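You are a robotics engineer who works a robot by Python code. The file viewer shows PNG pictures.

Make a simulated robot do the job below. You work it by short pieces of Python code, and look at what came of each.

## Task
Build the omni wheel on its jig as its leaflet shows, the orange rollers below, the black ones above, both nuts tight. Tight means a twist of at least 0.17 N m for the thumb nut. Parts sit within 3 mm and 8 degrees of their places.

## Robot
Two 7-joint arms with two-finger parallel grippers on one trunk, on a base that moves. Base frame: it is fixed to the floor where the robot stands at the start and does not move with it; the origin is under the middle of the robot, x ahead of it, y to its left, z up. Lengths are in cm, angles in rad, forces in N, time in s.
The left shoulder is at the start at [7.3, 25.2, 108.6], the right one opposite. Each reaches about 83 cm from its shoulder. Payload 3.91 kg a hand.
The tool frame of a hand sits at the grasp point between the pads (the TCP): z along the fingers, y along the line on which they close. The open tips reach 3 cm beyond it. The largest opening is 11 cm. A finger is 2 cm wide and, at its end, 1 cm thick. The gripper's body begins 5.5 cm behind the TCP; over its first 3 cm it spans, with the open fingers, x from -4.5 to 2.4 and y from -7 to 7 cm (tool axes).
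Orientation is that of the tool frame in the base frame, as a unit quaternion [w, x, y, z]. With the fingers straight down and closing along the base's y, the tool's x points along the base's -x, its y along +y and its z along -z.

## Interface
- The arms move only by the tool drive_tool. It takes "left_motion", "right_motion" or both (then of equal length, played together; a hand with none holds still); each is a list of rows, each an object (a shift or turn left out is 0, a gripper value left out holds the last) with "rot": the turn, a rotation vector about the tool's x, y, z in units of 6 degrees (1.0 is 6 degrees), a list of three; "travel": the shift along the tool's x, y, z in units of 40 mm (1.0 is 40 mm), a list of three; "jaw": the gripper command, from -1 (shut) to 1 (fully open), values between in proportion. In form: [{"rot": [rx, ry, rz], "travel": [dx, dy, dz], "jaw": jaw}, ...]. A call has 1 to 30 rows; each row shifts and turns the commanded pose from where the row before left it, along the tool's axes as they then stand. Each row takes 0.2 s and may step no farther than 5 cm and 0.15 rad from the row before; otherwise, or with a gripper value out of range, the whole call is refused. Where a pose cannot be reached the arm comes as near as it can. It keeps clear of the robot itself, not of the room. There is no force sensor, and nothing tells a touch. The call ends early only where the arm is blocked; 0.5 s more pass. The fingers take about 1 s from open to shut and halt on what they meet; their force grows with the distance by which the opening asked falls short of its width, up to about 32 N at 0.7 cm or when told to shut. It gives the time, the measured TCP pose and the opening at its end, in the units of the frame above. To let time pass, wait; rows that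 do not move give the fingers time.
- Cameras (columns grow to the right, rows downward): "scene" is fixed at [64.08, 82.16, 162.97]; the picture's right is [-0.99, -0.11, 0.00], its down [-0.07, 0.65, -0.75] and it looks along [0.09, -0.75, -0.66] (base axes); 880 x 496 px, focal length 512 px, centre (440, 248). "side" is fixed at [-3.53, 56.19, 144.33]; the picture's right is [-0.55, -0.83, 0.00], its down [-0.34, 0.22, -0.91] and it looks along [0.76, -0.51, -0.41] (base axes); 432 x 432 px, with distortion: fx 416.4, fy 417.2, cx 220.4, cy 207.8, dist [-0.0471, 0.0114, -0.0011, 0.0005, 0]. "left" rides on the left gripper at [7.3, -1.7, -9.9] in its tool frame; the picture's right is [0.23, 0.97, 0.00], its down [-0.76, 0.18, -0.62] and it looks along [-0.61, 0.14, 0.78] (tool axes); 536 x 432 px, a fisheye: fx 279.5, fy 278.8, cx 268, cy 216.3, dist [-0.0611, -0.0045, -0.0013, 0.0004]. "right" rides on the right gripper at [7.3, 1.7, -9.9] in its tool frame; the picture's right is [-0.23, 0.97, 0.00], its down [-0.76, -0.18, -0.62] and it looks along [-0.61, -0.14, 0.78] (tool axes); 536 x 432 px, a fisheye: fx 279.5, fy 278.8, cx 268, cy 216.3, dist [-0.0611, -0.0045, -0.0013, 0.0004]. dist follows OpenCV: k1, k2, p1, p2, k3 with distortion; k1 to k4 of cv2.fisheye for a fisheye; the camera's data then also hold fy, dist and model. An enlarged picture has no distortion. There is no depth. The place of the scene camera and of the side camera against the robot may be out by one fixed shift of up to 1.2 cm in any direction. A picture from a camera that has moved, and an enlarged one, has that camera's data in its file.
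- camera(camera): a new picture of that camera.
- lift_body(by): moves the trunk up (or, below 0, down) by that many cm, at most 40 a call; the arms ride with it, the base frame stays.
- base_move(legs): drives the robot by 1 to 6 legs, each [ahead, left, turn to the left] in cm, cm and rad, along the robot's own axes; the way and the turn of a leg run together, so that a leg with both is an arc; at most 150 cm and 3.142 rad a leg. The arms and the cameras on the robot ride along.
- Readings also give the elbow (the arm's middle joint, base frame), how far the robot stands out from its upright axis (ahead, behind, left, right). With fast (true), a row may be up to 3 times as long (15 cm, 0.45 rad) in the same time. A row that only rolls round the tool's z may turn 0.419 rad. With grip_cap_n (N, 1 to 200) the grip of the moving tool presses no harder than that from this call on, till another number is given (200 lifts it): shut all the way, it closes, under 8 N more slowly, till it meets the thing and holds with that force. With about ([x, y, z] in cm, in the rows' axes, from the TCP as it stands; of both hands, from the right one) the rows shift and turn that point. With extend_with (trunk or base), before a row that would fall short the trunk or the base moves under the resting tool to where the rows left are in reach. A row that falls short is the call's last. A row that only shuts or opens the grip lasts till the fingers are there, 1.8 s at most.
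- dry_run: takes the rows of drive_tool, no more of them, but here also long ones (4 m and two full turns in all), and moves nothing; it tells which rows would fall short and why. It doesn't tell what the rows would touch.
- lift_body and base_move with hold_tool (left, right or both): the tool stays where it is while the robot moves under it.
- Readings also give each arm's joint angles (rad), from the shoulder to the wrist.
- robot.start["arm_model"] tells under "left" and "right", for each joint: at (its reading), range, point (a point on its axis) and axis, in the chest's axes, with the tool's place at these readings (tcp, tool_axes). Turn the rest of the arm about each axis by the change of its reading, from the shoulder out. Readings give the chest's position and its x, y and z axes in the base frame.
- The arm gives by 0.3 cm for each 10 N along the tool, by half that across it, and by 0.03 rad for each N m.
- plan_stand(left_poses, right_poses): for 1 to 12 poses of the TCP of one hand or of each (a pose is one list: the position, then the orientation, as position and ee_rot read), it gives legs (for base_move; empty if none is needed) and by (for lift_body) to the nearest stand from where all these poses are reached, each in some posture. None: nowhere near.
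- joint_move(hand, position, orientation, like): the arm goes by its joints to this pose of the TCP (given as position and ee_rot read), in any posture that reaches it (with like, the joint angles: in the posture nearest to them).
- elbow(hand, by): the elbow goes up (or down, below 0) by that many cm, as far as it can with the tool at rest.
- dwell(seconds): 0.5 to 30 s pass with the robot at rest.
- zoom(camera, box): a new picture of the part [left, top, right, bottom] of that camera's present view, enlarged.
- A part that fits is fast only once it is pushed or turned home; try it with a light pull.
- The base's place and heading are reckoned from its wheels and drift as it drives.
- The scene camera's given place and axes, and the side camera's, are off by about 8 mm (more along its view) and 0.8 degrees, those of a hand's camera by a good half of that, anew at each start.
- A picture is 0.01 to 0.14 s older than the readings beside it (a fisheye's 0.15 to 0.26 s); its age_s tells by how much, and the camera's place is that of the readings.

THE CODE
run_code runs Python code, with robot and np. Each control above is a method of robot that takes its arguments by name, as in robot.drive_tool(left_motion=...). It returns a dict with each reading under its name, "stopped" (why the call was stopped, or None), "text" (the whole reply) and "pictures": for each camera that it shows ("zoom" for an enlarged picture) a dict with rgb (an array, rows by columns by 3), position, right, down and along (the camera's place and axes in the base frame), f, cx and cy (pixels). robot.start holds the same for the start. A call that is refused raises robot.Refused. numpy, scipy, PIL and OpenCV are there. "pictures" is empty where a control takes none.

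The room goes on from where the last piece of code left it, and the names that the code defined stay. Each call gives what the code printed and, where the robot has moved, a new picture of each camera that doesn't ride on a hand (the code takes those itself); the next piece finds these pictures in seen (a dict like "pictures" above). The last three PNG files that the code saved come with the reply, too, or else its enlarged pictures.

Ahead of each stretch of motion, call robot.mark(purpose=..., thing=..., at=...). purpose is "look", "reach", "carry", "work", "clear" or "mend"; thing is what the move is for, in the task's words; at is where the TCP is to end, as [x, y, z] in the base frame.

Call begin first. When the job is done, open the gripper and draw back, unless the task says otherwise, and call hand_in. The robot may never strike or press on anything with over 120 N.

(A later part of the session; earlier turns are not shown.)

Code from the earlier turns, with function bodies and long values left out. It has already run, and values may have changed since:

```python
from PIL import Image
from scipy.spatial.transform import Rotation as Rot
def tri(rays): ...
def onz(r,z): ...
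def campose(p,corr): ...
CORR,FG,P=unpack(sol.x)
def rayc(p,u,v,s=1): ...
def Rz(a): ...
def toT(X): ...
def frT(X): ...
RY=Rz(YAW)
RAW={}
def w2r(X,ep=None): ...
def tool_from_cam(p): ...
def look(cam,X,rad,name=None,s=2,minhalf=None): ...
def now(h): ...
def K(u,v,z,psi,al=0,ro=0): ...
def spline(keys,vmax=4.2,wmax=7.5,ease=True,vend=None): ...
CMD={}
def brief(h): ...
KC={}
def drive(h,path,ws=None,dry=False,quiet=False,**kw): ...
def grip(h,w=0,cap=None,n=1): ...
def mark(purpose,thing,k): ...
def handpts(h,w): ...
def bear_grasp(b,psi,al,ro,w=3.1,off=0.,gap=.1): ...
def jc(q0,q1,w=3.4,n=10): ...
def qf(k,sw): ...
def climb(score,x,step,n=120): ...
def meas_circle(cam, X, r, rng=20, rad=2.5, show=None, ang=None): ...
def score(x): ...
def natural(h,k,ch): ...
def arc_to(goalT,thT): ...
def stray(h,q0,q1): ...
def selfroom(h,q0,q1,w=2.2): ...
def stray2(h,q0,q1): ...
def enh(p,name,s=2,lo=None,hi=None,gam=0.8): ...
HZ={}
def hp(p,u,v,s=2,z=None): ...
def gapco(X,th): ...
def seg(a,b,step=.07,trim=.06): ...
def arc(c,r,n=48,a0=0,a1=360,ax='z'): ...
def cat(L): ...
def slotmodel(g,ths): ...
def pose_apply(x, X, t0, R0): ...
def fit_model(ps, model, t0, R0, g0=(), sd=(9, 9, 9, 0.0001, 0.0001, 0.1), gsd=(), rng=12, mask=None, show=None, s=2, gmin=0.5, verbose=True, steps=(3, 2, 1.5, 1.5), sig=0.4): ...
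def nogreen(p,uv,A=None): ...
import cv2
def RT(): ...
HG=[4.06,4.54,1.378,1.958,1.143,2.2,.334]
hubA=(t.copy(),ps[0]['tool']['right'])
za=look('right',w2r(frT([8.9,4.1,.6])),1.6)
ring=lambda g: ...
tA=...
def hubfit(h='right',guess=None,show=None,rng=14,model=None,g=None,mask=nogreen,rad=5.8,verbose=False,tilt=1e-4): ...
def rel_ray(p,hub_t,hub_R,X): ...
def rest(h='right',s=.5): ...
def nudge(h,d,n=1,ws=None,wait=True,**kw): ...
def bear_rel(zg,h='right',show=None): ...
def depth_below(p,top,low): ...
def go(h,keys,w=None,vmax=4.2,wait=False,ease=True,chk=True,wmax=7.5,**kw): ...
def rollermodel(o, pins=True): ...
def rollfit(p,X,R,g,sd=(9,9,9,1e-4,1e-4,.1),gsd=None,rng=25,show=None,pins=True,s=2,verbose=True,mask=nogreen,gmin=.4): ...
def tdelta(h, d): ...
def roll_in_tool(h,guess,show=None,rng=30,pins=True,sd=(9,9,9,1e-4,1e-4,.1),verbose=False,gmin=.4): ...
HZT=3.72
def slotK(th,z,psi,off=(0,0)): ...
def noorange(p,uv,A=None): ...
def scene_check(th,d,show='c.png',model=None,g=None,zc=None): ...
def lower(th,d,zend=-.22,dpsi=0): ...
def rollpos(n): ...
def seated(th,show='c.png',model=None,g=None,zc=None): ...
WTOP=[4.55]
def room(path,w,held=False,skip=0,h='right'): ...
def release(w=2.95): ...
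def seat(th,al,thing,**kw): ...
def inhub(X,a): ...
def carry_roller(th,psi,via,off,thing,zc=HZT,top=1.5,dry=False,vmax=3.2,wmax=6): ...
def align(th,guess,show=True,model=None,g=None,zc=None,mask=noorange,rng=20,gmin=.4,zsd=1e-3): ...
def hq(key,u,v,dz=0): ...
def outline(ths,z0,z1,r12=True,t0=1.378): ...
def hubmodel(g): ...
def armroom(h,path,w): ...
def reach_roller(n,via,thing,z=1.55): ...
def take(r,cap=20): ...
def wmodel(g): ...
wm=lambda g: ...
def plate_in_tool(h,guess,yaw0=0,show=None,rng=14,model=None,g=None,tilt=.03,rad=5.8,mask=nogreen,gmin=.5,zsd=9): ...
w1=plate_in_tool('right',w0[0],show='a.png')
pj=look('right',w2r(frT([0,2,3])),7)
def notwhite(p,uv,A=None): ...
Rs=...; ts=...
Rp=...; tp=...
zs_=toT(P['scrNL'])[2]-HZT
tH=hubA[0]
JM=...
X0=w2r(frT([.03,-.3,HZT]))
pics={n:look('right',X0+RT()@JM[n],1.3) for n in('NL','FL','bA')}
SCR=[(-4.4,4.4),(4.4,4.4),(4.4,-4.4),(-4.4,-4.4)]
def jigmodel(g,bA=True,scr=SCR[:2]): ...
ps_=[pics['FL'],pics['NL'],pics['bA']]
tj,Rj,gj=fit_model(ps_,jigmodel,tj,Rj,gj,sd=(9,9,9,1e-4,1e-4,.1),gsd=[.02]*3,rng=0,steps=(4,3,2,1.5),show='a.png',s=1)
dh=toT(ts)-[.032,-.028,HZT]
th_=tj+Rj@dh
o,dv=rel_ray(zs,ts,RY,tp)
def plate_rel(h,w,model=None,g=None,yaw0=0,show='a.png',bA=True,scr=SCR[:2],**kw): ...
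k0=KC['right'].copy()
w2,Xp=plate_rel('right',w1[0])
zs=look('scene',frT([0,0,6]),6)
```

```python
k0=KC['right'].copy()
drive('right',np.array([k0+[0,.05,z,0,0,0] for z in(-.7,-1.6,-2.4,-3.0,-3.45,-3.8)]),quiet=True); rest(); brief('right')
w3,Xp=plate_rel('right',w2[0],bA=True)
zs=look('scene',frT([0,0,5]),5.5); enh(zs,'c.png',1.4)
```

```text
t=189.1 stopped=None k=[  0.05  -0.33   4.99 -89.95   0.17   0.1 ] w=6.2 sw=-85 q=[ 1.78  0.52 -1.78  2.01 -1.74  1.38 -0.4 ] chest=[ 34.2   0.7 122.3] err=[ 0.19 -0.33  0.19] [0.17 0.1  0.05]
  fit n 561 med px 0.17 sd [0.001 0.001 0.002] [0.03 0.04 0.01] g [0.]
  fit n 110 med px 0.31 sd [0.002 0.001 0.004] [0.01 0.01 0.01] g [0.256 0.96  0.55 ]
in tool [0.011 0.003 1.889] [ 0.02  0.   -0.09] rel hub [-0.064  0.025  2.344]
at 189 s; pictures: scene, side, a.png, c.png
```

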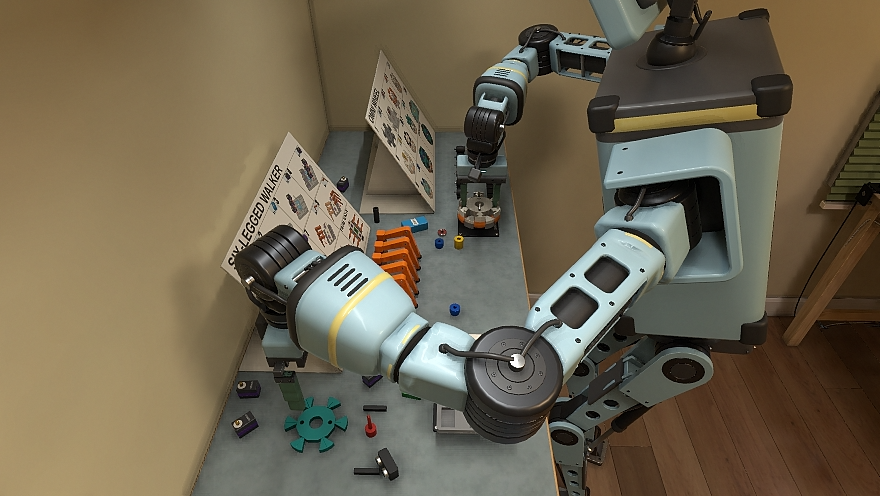

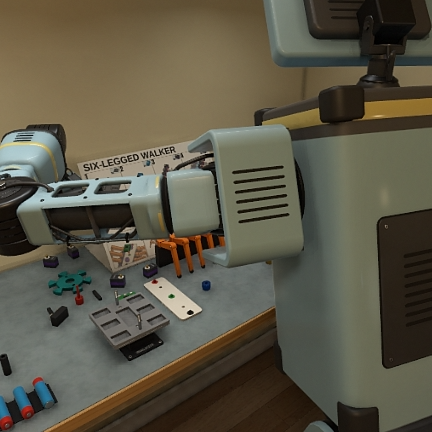

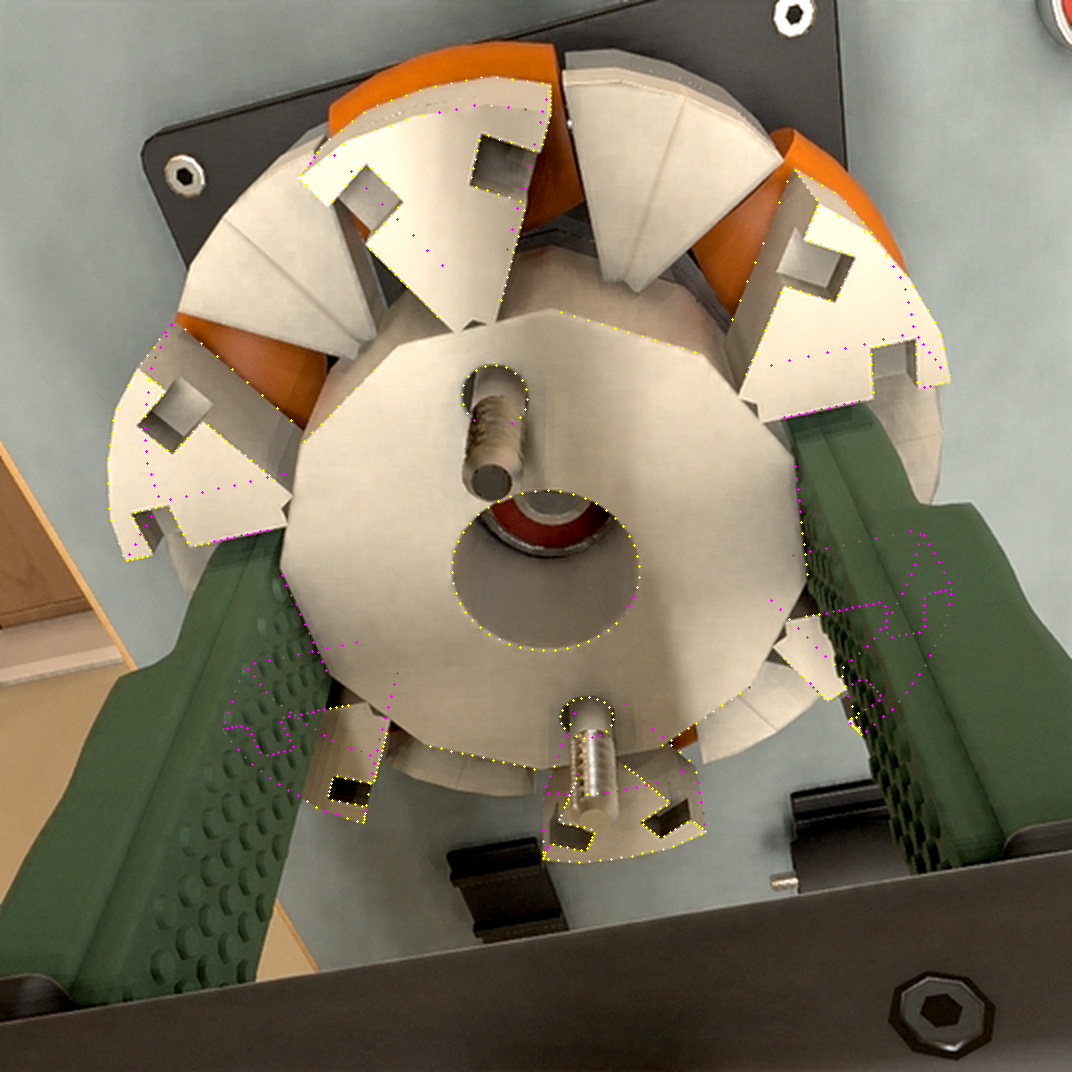

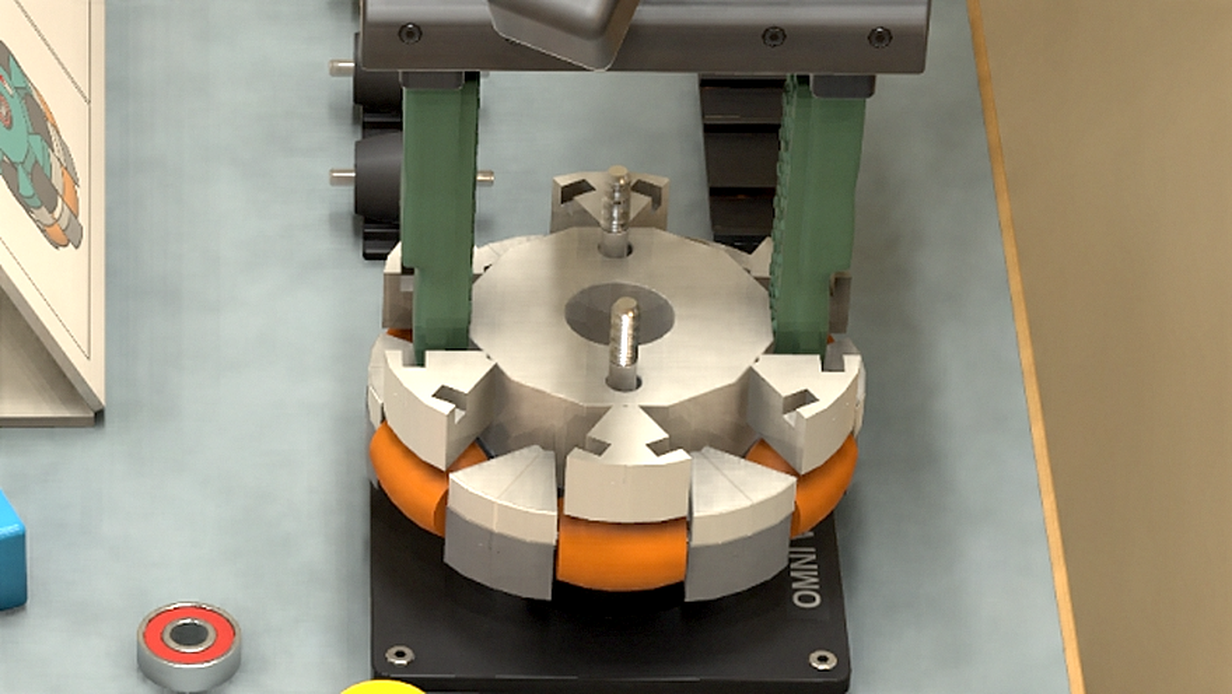

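```python
zs=look('scene',frT([0,4.5,3.8]),2.6,minhalf=10); enh(zs,'c.png',1.4)
zs=look('scene',frT([0,0,5]),5.5)
ts,Rs,_=fit_model(zs,lambda g:outline([60,120],0,-1.44,False),frT([.03,0,HZT]),RY,[0],sd=(9,9,1e-4,1e-4,1e-4,.1),gsd=[1e-4],rng=5,mask=lambda p,uv,A:noorange(p,uv)&(toT(A)[:,2]<3.6),show='a.png',s=1.4)
print('hub',toT(ts),np.degrees(Rot.from_matrix(RY.T@Rs).as_rotvec()))
tp,Rp,_=fit_model(zs,wm,frT([0,0,6.0]),RY@Rz(np.pi/2),[0],sd=(9,9,1e-4,1e-4,1e-4,.1),gsd=[1e-4],rng=6,mask=noorange)
print('plate',toT(tp),np.degrees(Rot.from_matrix((RY@Rz(np.pi/2)).T@Rp).as_rotvec()))
```

```text
fit n 48 med px 0.11 sd [0.006 0.004 0.   ] [0.01 0.01 0.1 ] g [0.]
hub [0.005 0.024 3.72 ] [-0.    -0.    -0.095]
  fit n 476 med px 0.24 sd [0.001 0.002 0.   ] [0.01 0.01 0.02] g [0.]
plate [-0.038  0.029  6.   ] [-0.    -0.004 -0.135]
at 189 s; pictures: c.png, a.png
```

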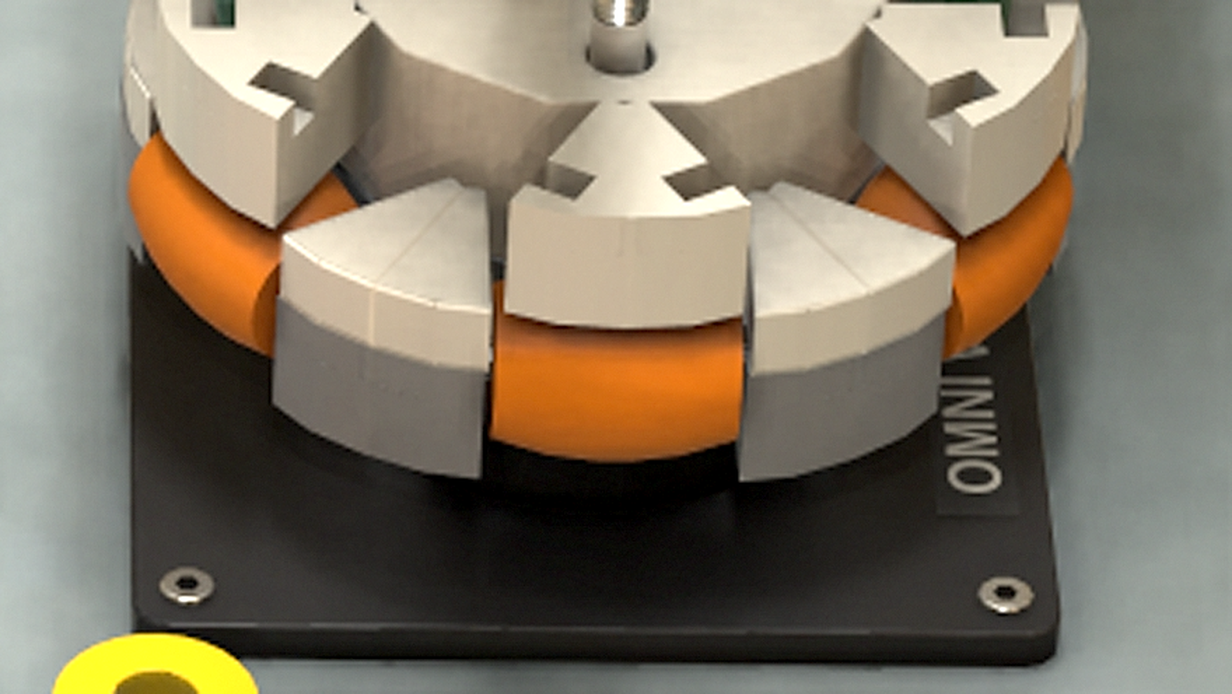

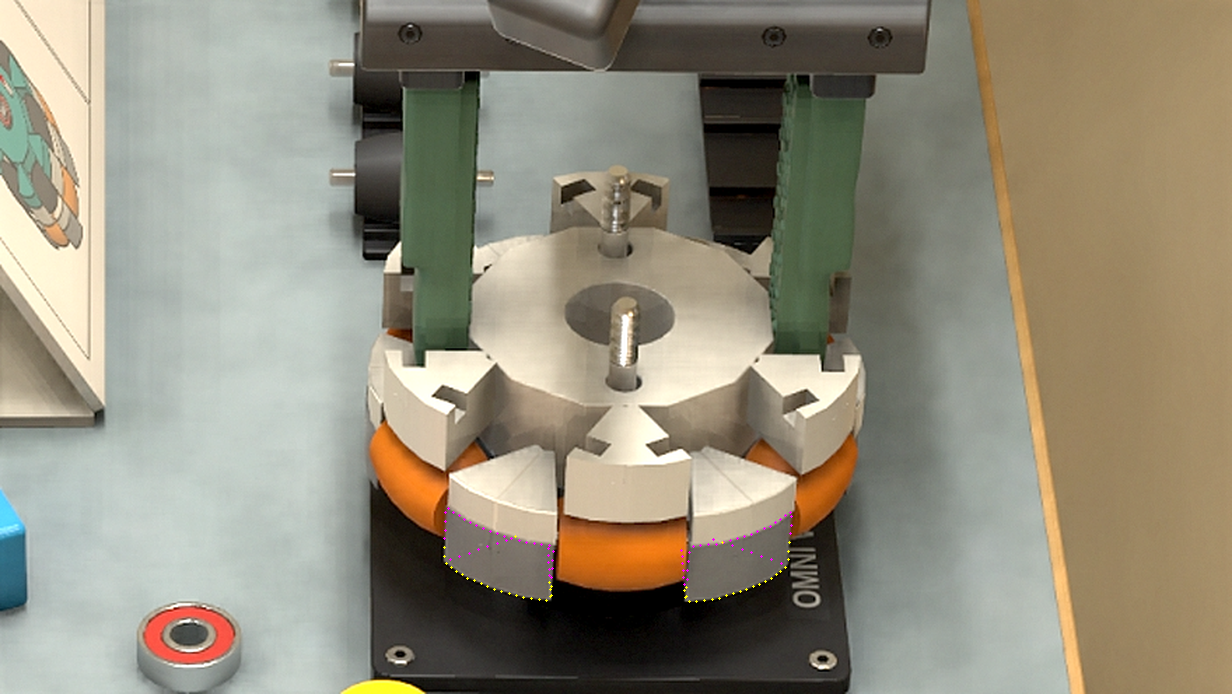

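```python
WZT=6.0; WC=np.array([-.03,.03])
ring2=lambda g: cat([arc([0,0,0],g[0],48),arc([0,0,0],g[1],24)])
zs=look('scene',frT([4.8,8.6,1.5]),2.6,minhalf=10)
tsp,_,gsp=fit_model(zs,ring2,frT([4.8,8.6,2.2]),RY,[1.08,.44],sd=(9,9,1e-4,1e-4,1e-4,1e-4),gsd=[.1,.1],rng=30,show='c.png',s=1.4); print(toT(tsp))
tsp2,_,gsp2=fit_model(pj,ring2,w2r(frT([4.8,8.3,2.2])),RT(),[1.08,.44],sd=(9,9,1e-4,1e-4,1e-4,1e-4),gsd=[.1,.1],rng=20,show='a.png'); print((tsp2-tj)@Rj+[.032,-.028,HZT])
X,e=tri([(toT(campose(zs,CORR)[0]),(tsp-campose(zs,CORR)[0])@RY/np.linalg.norm(tsp-campose(zs,CORR)[0])),(lambda r:(r[0]+[.032,-.028,HZT],r[1]))(rel_ray(pj,tj,Rj,tsp2))]); print('spacer top',X,e)
```

```text
fit n 72 med px 0.2 sd [0.001 0.002 0.   ] [0.01 0.01 0.01] g [1.069 0.449]
[4.845 8.519 2.2  ]
  fit n 62 med px 0.07 sd [0.002 0.002 0.   ] [0.01 0.01 0.01] g [1.071 0.457]
[4.86  8.593 2.194]
spacer top [4.849 8.588 2.258] [0.0, 0.0]
at 189 s; pictures: c.png, a.png
```

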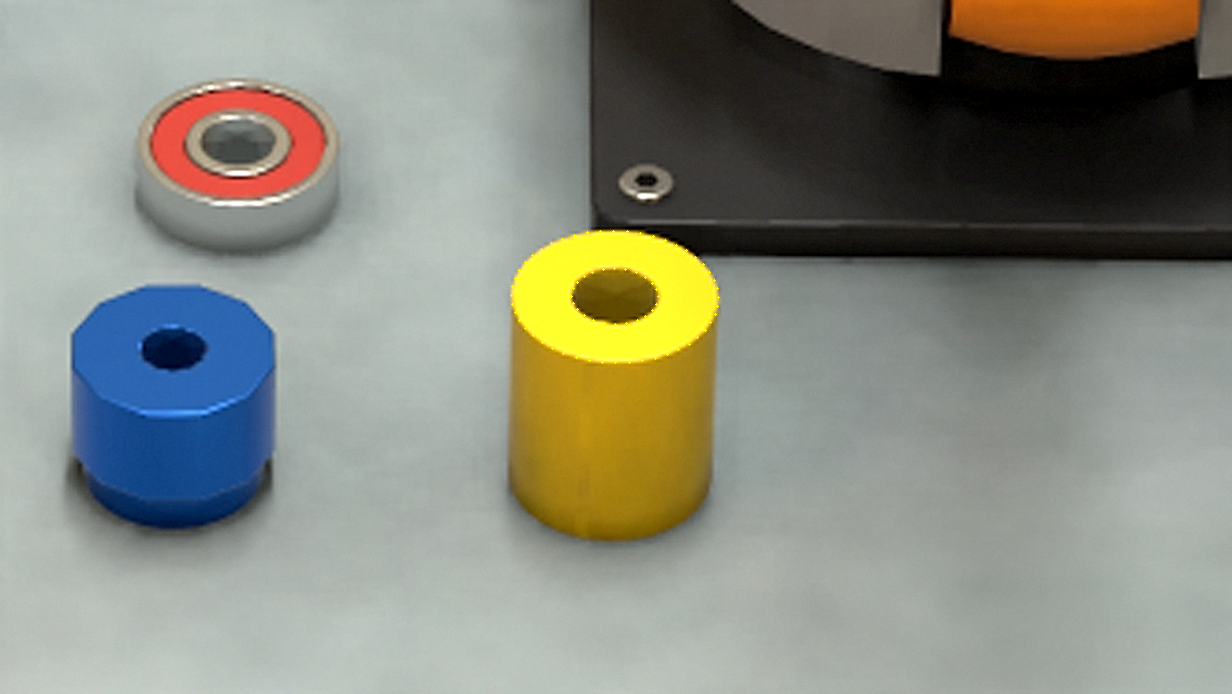

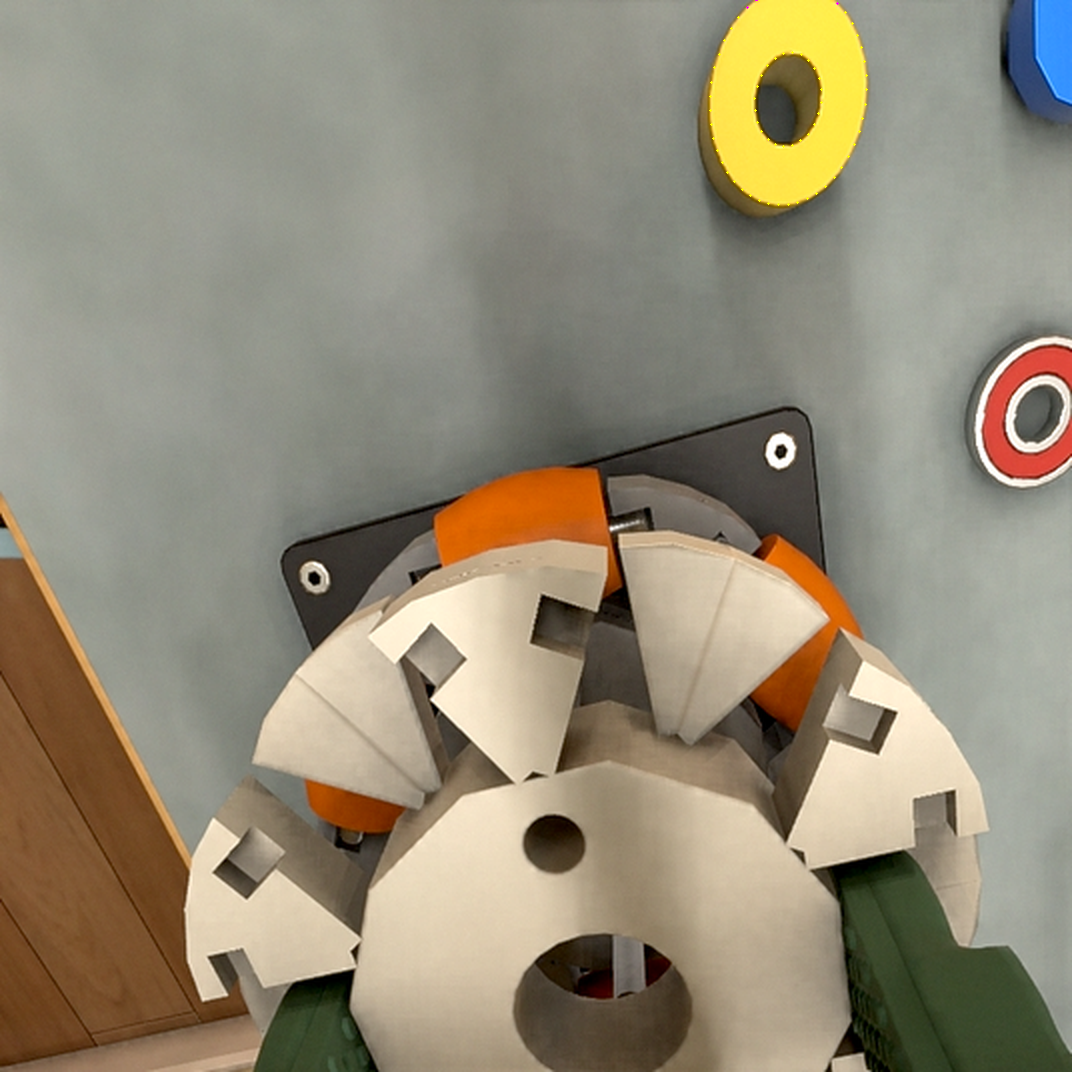

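```python
mark('clear','white middle plate',KC['right']+[0,0,3,0,0,0]); grip('right',7.0); k0=KC['right'].copy(); WTOP[0]=6.05
kg=K(4.85-.1,8.59,1.3,-90); keys=[k0+[0,0,2.2,0,0,0],K(1.3,3.2,8.8,-90),K(4.3,8.2,7.0,-90),kg+[0,0,2.4,0,0,0],kg]
path=spline([k0]+keys,vmax=3.5); ws=[None]+list(np.maximum(3.4,np.linspace(7,1.5,len(path)-1))); print(path[:,:3].round(1),np.round(ws[1:],1))
print([room(path[i:i+2],ws[i] or 7) for i in range(len(path)-1)],[room(path[i:i+2],ws[max(i-1,1)]) for i in range(len(path)-1)])
```

```text
t=189.8 stopped=None k=[ -0.    -0.24   4.75 -89.93   0.18   0.11] w=7.01 sw=-85 q=[ 1.78  0.52 -1.78  2.01 -1.75  1.38 -0.4 ] chest=[ 34.2   0.7 122.3] err=[ 0.15 -0.23 -0.05] [0.18 0.11 0.07]
[[-0.1 -0.   6.4]
 [ 0.7  2.   8.6]
 [ 2.3  5.1  8.6]
 [ 4.   7.8  7.5]
 [ 4.7  8.6  4.3]
 [ 4.8  8.6  2.2]
 [ 4.8  8.6  1.3]] [7.  5.9 4.8 3.7 3.4 3.4]
[(2.52, 1.1, 9.14), (1.62, 2.57, 8.13), (2.33, 1.91, 6.1), (4.42, 1.79, 4.84), (4.34, 2.21, 4.36), (3.82, 2.25, 4.21)] [(2.52, 1.1, 9.14), (1.62, 2.57, 8.13), (2.41, 1.91, 5.56), (4.42, 1.76, 4.3), (4.34, 2.13, 4.36), (3.82, 2.22, 4.21)]
at 190 s; pictures: scene, side
```

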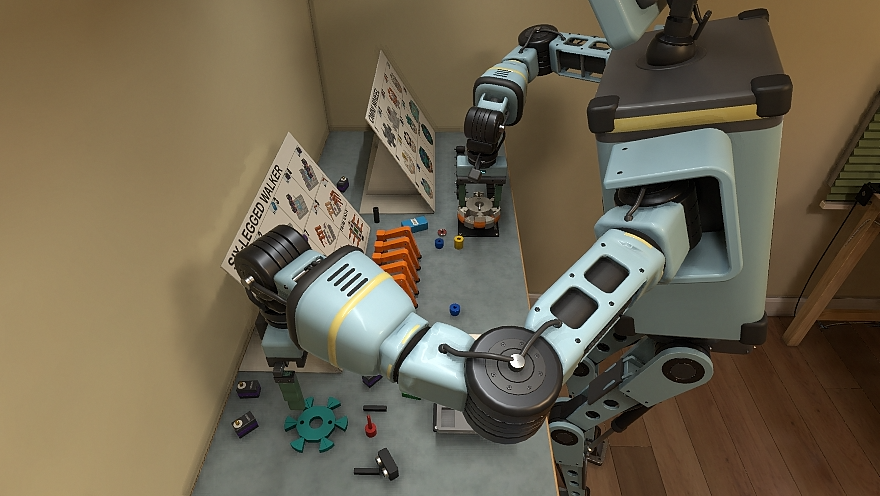

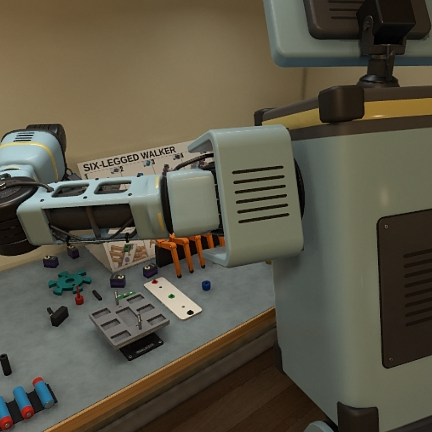

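```python
path=np.vstack([k0+[0,0,1.2,0,0,0],k0+[0,0,2.9,0,0,0],K(.8,2.1,8.9,-90),K(2.4,5.1,8.7,-90),K(4.1,7.8,7.3,-90),K(4.7,8.55,4.6,-90),kg+[0,0,1.3,0,0,0],kg+[0,0,.4,0,0,0],kg])
mark('reach','yellow spacer',kg); drive('right',path,ws=[None,None,6,4.6,3.4,3.4,3.4,3.4,3.4],quiet=True); rest(); brief('right')
def disc_in_tool(h,guess,g,show=None,rng=30,sd=(9,9,9,1e-4,1e-4,1e-4),model=ring2,rad=2.2,gsd=None):
    now(h); tt,RR=tool_from_cam(RAW[h][1]); X=tt+RR@np.array(guess,float); p=look(h,X,rad); R0=RR@np.diag([1.,-1,-1])
    t,R,g2=fit_model(p,model,X,R0,g,sd=sd,gsd=gsd or [1e-4]*len(g),rng=rng,mask=nogreen,show=show,steps=(6,4,3,2,1.5))
    return (t-tt)@RR,np.degrees(Rot.from_matrix(R0.T@R).as_rotvec()),t,R,p
sp=disc_in_tool('right',[0,0,2.05],[1.068,.45],show='a.png'); print(sp[0].round(3))
```

```text
t=192.4 stopped=None k=[  4.79   8.33   1.38 -89.96  -0.02   0.18] w=3.44 sw=-86 q=[ 1.71  0.21 -1.79  1.72 -1.76  1.35 -0.37] chest=[ 34.2   0.7 122.3] err=[ 0.05 -0.26  0.08] [-0.02  0.18  0.04]
  fit n 60 med px 0.23 sd [0.001 0.006 0.008] [0.01 0.01 0.01] g [1.068 0.45 ]
[-0.106  0.088  2.03 ]
at 192 s; pictures: scene, side, a.png
```

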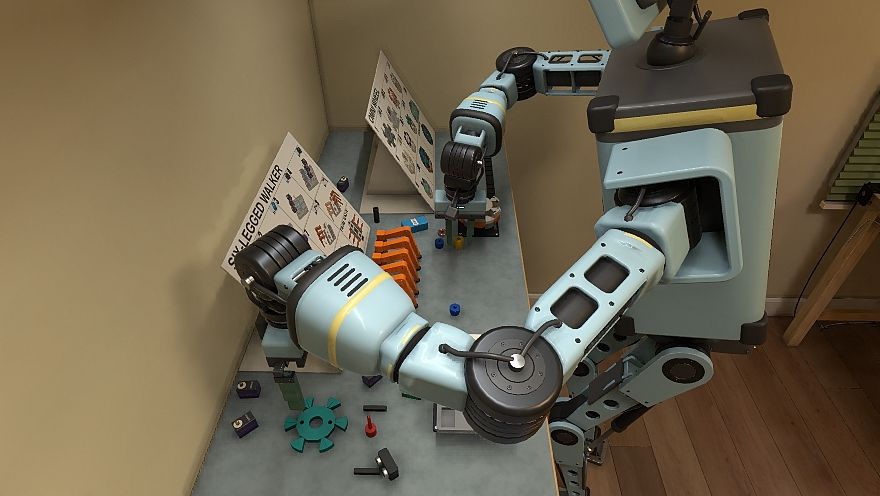

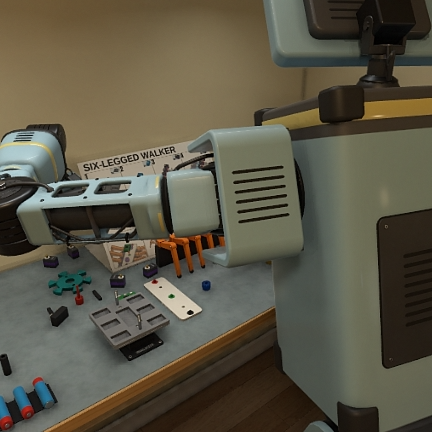

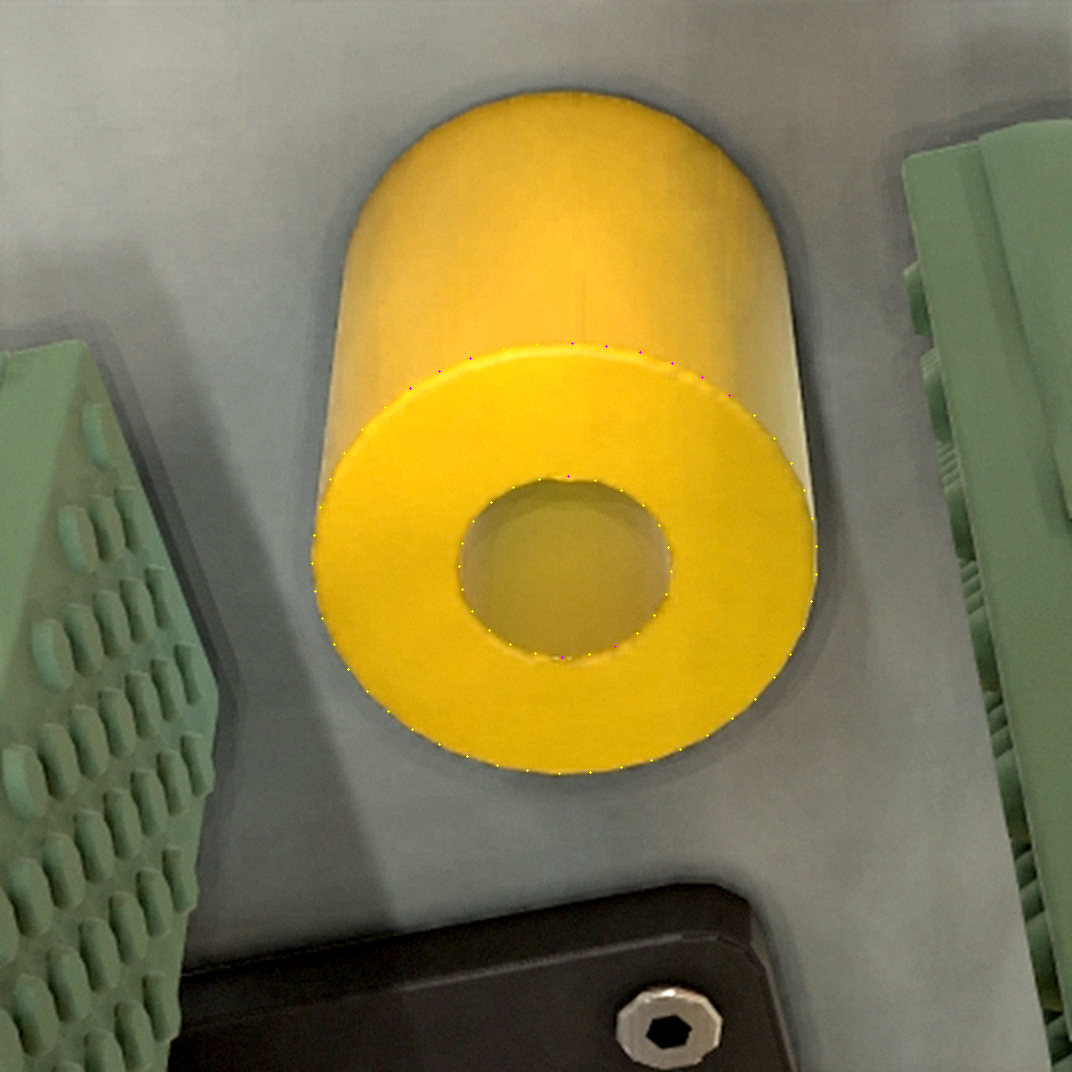

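```python
grip('right',0,cap=15); k0=KC['right'].copy(); kh=K(WC[0]-.08,WC[1]+.1,7.8,-90)
keys=[k0+[0,0,3,0,0,0],K(4.2,7.2,8.4,-90),K(2.0,3.0,10.2,-90),kh+[.1,.1,1.9,0,0,0],kh+[0,0,.7,0,0,0],kh]
print(spline([k0]+keys,vmax=2.8)[:,:3].round(1))
mark('carry','yellow spacer',K(0,0,6.2,-90)); go('right',keys,vmax=2.8,wait=True)
def whitefit(show='a.png',mask=noorange,rng=20):
    X=w2r(frT([*WC,WZT]))+(now('right')[0]-CMD['right'][0])*np.array([.8,.8,0]); p=look('right',X,5.8)
    t,R,_=fit_model(p,wm,X,RT()@Rz(np.pi/2),[0],sd=(9,9,9,1e-4,1e-4,.1),gsd=[1e-4],rng=rng,mask=mask,steps=(4,3,2,1.5,1.5),show=show); R=R@Rz(-np.pi/2)
    tt,RR=p['tool']['right']; return (t-tt)@RR,RR.T@R,t,R,p
def cyl2(g): return cat([arc([0,0,0],g[0],48),arc([0,0,0],g[1],24),arc([0,0,-g[2]],g[0],24,-65,65)])
a=whitefit(); sp=disc_in_tool('right',[-.1,0,2.03],[1.068,.45,2.33],show='b.png',model=cyl2,rng=15,sd=(9,9,.05,.05,.05,1e-4),gsd=[1e-4,1e-4,.03])
print('in tool',sp[0].round(3),sp[1].round(1),'top rel plate',((sp[2]-a[2])@a[3]).round(3),'bottom',((sp[2]-sp[3][:,2]*2.33-a[2])@a[3]).round(3))
zs=look('scene',frT([0,0,7]),4); enh(zs,'c.png',1.4)
```

```text
t=194.0 stopped=None k=[  4.79   8.33   1.38 -89.96  -0.02   0.17] w=2.0 sw=-86 q=[ 1.71  0.21 -1.79  1.72 -1.76  1.35 -0.37] chest=[ 34.2   0.7 122.3] err=[ 0.05 -0.26  0.08] [-0.02  0.17  0.04]
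[[ 4.8  8.6  2.6]
 [ 4.7  8.5  5. ]
 [ 4.5  7.9  7.2]
 [ 3.9  6.5  9. ]
 [ 2.9  4.5  9.9]
 [ 1.7  2.5 10.2]
 [ 0.3  0.5  9.9]
 [-0.1  0.1  8.5]
 [-0.1  0.1  7.8]]
t=196.7 stopped=None k=[  0.06  -0.     7.81 -89.94  -0.06   0.19] w=1.99 sw=-85 q=[ 1.83  0.52 -1.74  2.03 -1.68  1.42 -0.39] chest=[ 34.3   0.8 122.2] err=[ 0.18 -0.13  0.01] [-0.06  0.19  0.06]
  fit n 453 med px 0.13 sd [0.001 0.001 0.003] [0.01 0.01 0.01] g [0.]
  fit n 59 med px 0.33 sd [0.003 0.01  0.016] [0.17 0.08 0.01] g [1.068 0.45  2.352]
in tool [-0.067  0.013  1.985] [-0.2 -0.9  0. ] top rel plate [0.037 0.215 2.797] bottom [0.034 0.248 0.467]
at 197 s; pictures: scene, side, a.png, b.png, c.png
```

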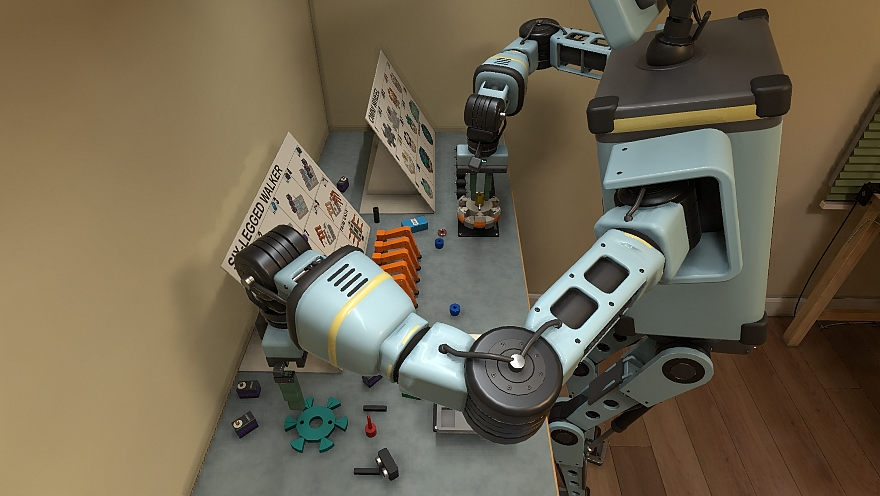

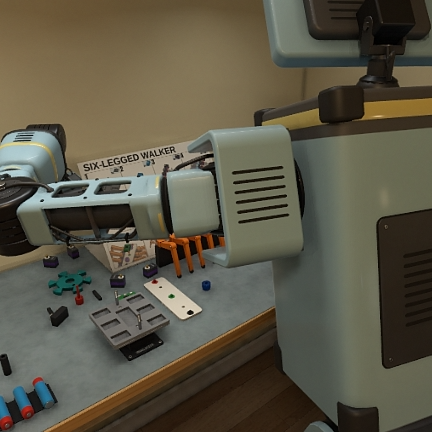

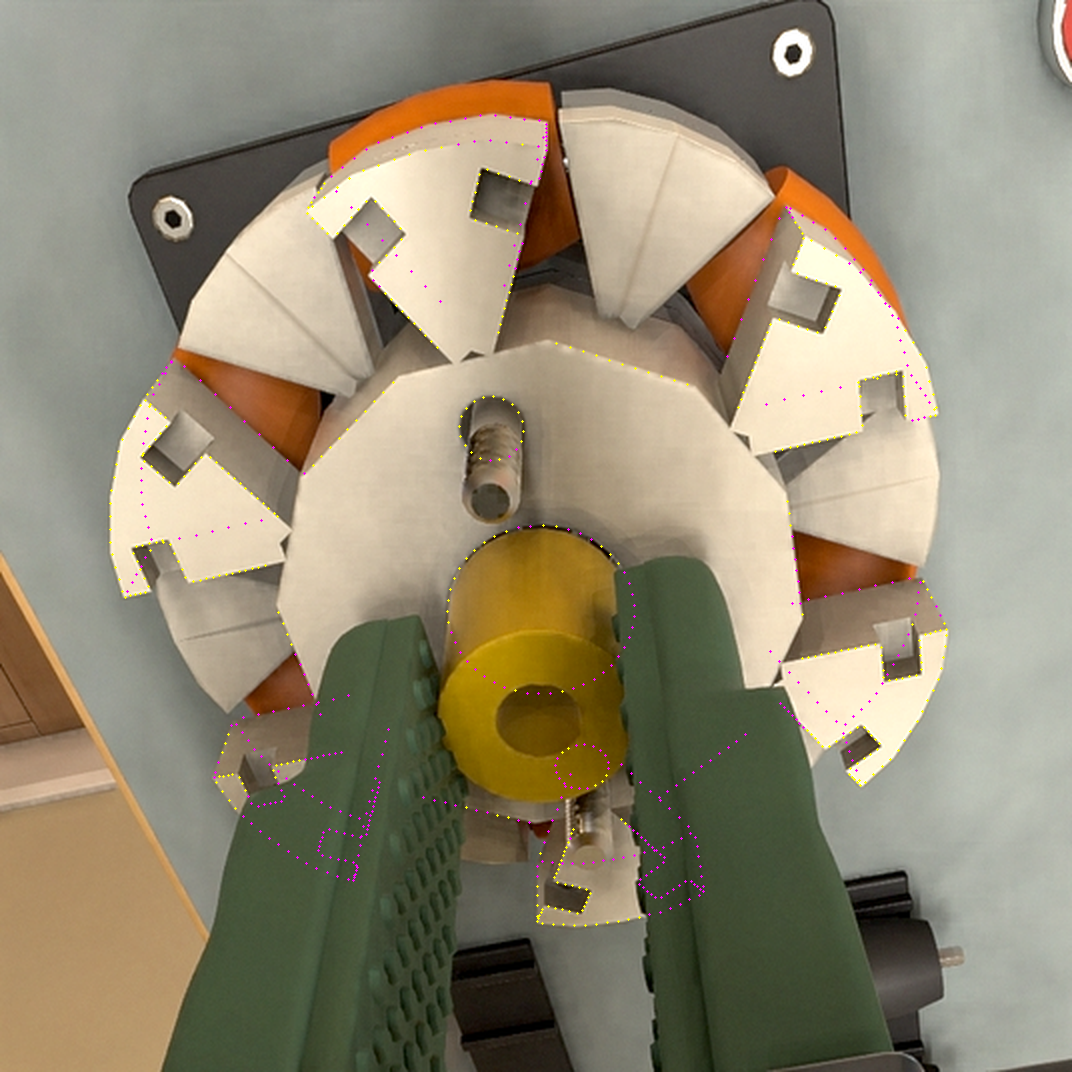

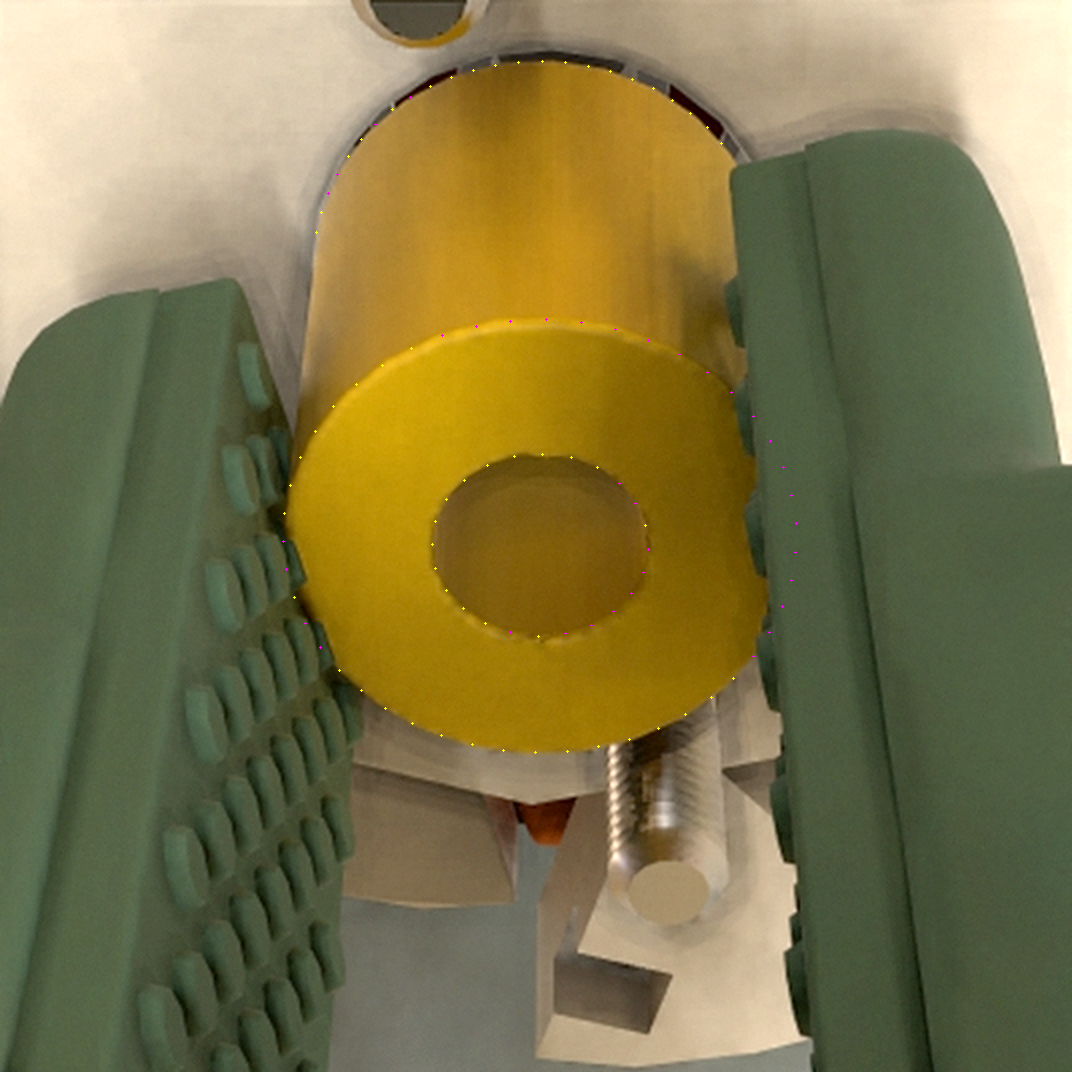

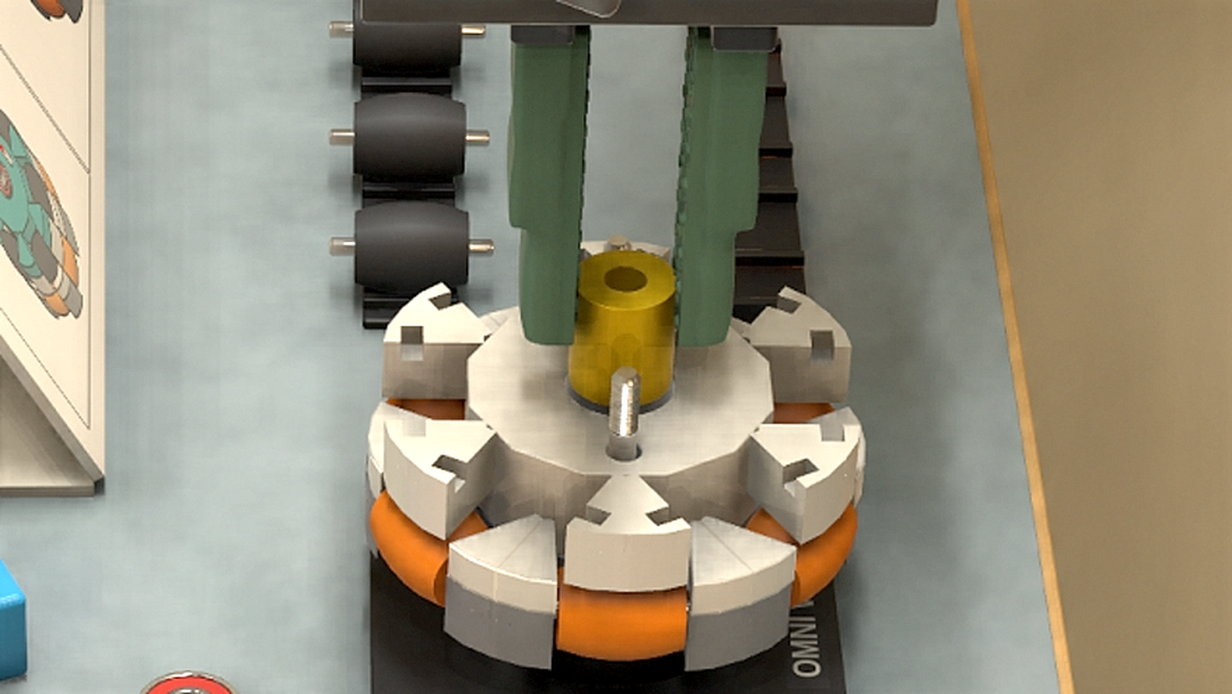

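```python
zs=look('scene',frT([0,0,6.5]),5)
tp,Rp,_=fit_model(zs,wm,frT([*WC,WZT]),RY@Rz(np.pi/2),[0],sd=(9,9,1e-4,1e-4,1e-4,.1),gsd=[1e-4],rng=6,mask=noorange); Rp=Rp@Rz(-np.pi/2); print('plate',toT(tp))
tq,_,_=fit_model(zs,ring2,tp+Rp@[.03,.22,2.79],RY,[1.068,.45],sd=(9,9,1e-4,1e-4,1e-4,1e-4),gsd=[1e-4]*2,rng=5,mask=nogreen)
X,e=tri([rel_ray(zs,tp,Rp,tq),rel_ray(sp[4],a[2],a[3],sp[2])]); print('top rel plate',X.round(3),e)
c=-(X[:2]+[.035,.23])/2; assert abs(X[1]-.22)<.07
mark('work','yellow spacer',K(0,0,6.2,-90)); k0=KC['right'].copy()
drive('right',np.array([k0+[c[0],c[1],z,0,0,0] for z in(-.1,-.4,-.75)]),quiet=True); rest(); brief('right')
a=whitefit(show=None); sp=disc_in_tool('right',sp[0],[1.068,.45],show='b.png',rng=15,sd=(9,9,.03,.05,.05,1e-4))
print('in tool',sp[0].round(3),sp[1].round(1),'top rel plate',((sp[2]-a[2])@a[3]).round(3))
```

```text
fit n 521 med px 0.22 sd [0.001 0.002 0.   ] [0.01 0.01 0.02] g [0.]
plate [-0.037  0.021  6.   ]
  fit n 54 med px 0.35 sd [0.004 0.005 0.   ] [0.01 0.01 0.01] g [1.068 0.45 ]
top rel plate [0.024 0.157 2.702] [0.0, 0.0]
t=198.0 stopped=None k=[ -0.01  -0.18   7.48 -89.94  -0.05   0.05] w=1.96 sw=-85 q=[ 1.82  0.53 -1.74  2.03 -1.69  1.42 -0.4 ] chest=[ 34.4   0.9 122.2] err=[ 0.13 -0.11  0.43] [-0.05  0.05  0.06]
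  fit n 463 med px 0.14 sd [0.001 0.001 0.003] [0.01 0.01 0.01] g [0.]
  fit n 45 med px 0.27 sd [0.002 0.01  0.016] [0.23 0.24 0.01] g [1.068 0.45 ]
in tool [-0.045  0.013  1.992] [ 0.7  3.9 -0. ] top rel plate [0.055 0.056 2.415]
at 198 s; pictures: scene, side, b.png
```

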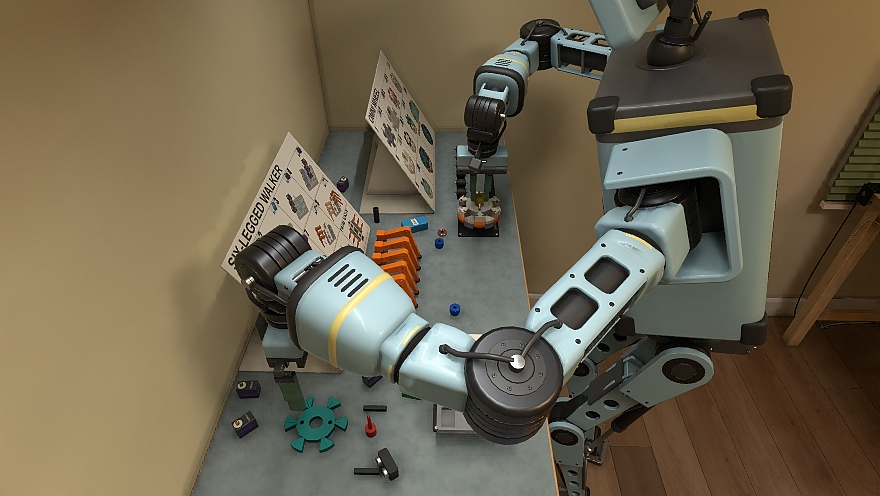

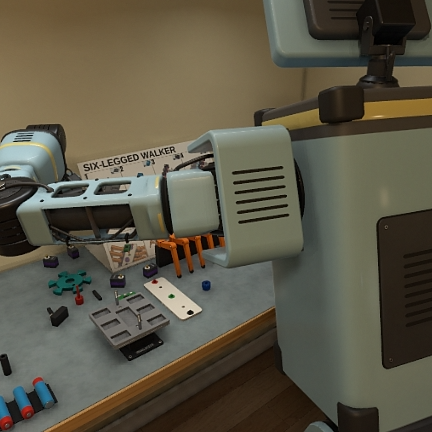

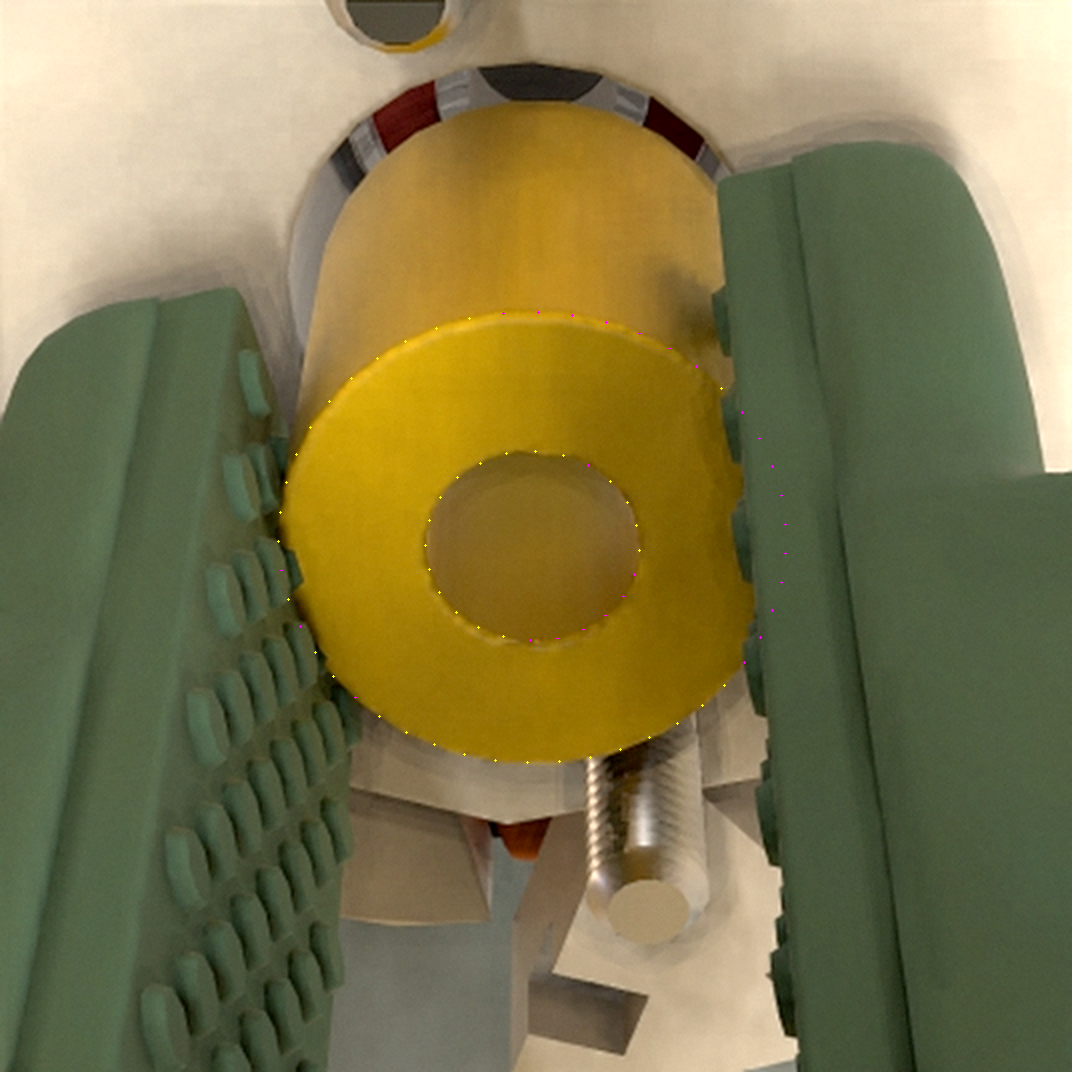

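```python
def spacer_rel(sp,show='b.png'):
    a=whitefit(show=None); now('right'); tt,RR=tool_from_cam(RAW['right'][1]); X=tt+RR@sp[0]; p=look('right',X+[0,0,-.6],2.4); R0=RR@np.diag([1.,-1,-1])@Rot.from_rotvec(np.radians(sp[1])).as_matrix()
    t,R,_=fit_model(p,cyl2,X,R0,[1.075,.452,2.36],sd=(9,9,.05,.05,.05,1e-4),gsd=[1e-4]*3,rng=4,mask=nogreen,show=show,steps=(6,4,3,2,1.5),gmin=.3)
    zs=look('scene',frT([0,0,6.5]),4)
    tp,Rp,_=fit_model(zs,wm,frT([*WC,WZT]),RY@Rz(np.pi/2),[0],sd=(9,9,1e-4,1e-4,1e-4,.1),gsd=[1e-4],rng=6,mask=noorange,verbose=False); Rp=Rp@Rz(-np.pi/2)
    X1=(t-a[2])@a[3]; R1=a[3].T@R
    tq,Rq,_=fit_model(zs,ring2,tp+Rp@X1,Rp@R1,[1.075,.452],sd=(9,9,1e-4,1e-4,1e-4,1e-4),gsd=[1e-4]*2,rng=5,mask=nogreen,show='c.png',s=1.4)
    X,e=tri([rel_ray(zs,tp,Rp,tq),rel_ray(p,a[2],a[3],t)])
    print('hand: top',X1.round(3),'bottom',(X1-R1[:,2]*2.36).round(3),'| both: top',X.round(3),'bottom',(X-R1[:,2]*2.36).round(3),'tilt',np.degrees(R1[:2,2]).round(1))
    return ((t-tt)@RR,np.degrees(Rot.from_matrix((RR@np.diag([1.,-1,-1])).T@R).as_rotvec())),X-R1[:,2]*2.36,X1-R1[:,2]*2.36
sp,b1,b2=spacer_rel(sp)
```

```text
fit n 462 med px 0.13 sd [0.001 0.001 0.003] [0.01 0.01 0.01] g [0.]
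  fit n 78 med px 0.31 sd [0.001 0.005 0.008] [0.05 0.05 0.01] g [1.075 0.452 2.36 ]
  fit n 51 med px 0.3 sd [0.004 0.004 0.   ] [0.01 0.01 0.01] g [1.075 0.452]
hand: top [0.049 0.024 2.368] bottom [ 0.035 -0.138  0.014] | both: top [0.047 0.016 2.355] bottom [ 0.032 -0.146  0.   ] tilt [0.4 3.9]
at 198 s; pictures: b.png, c.png
```

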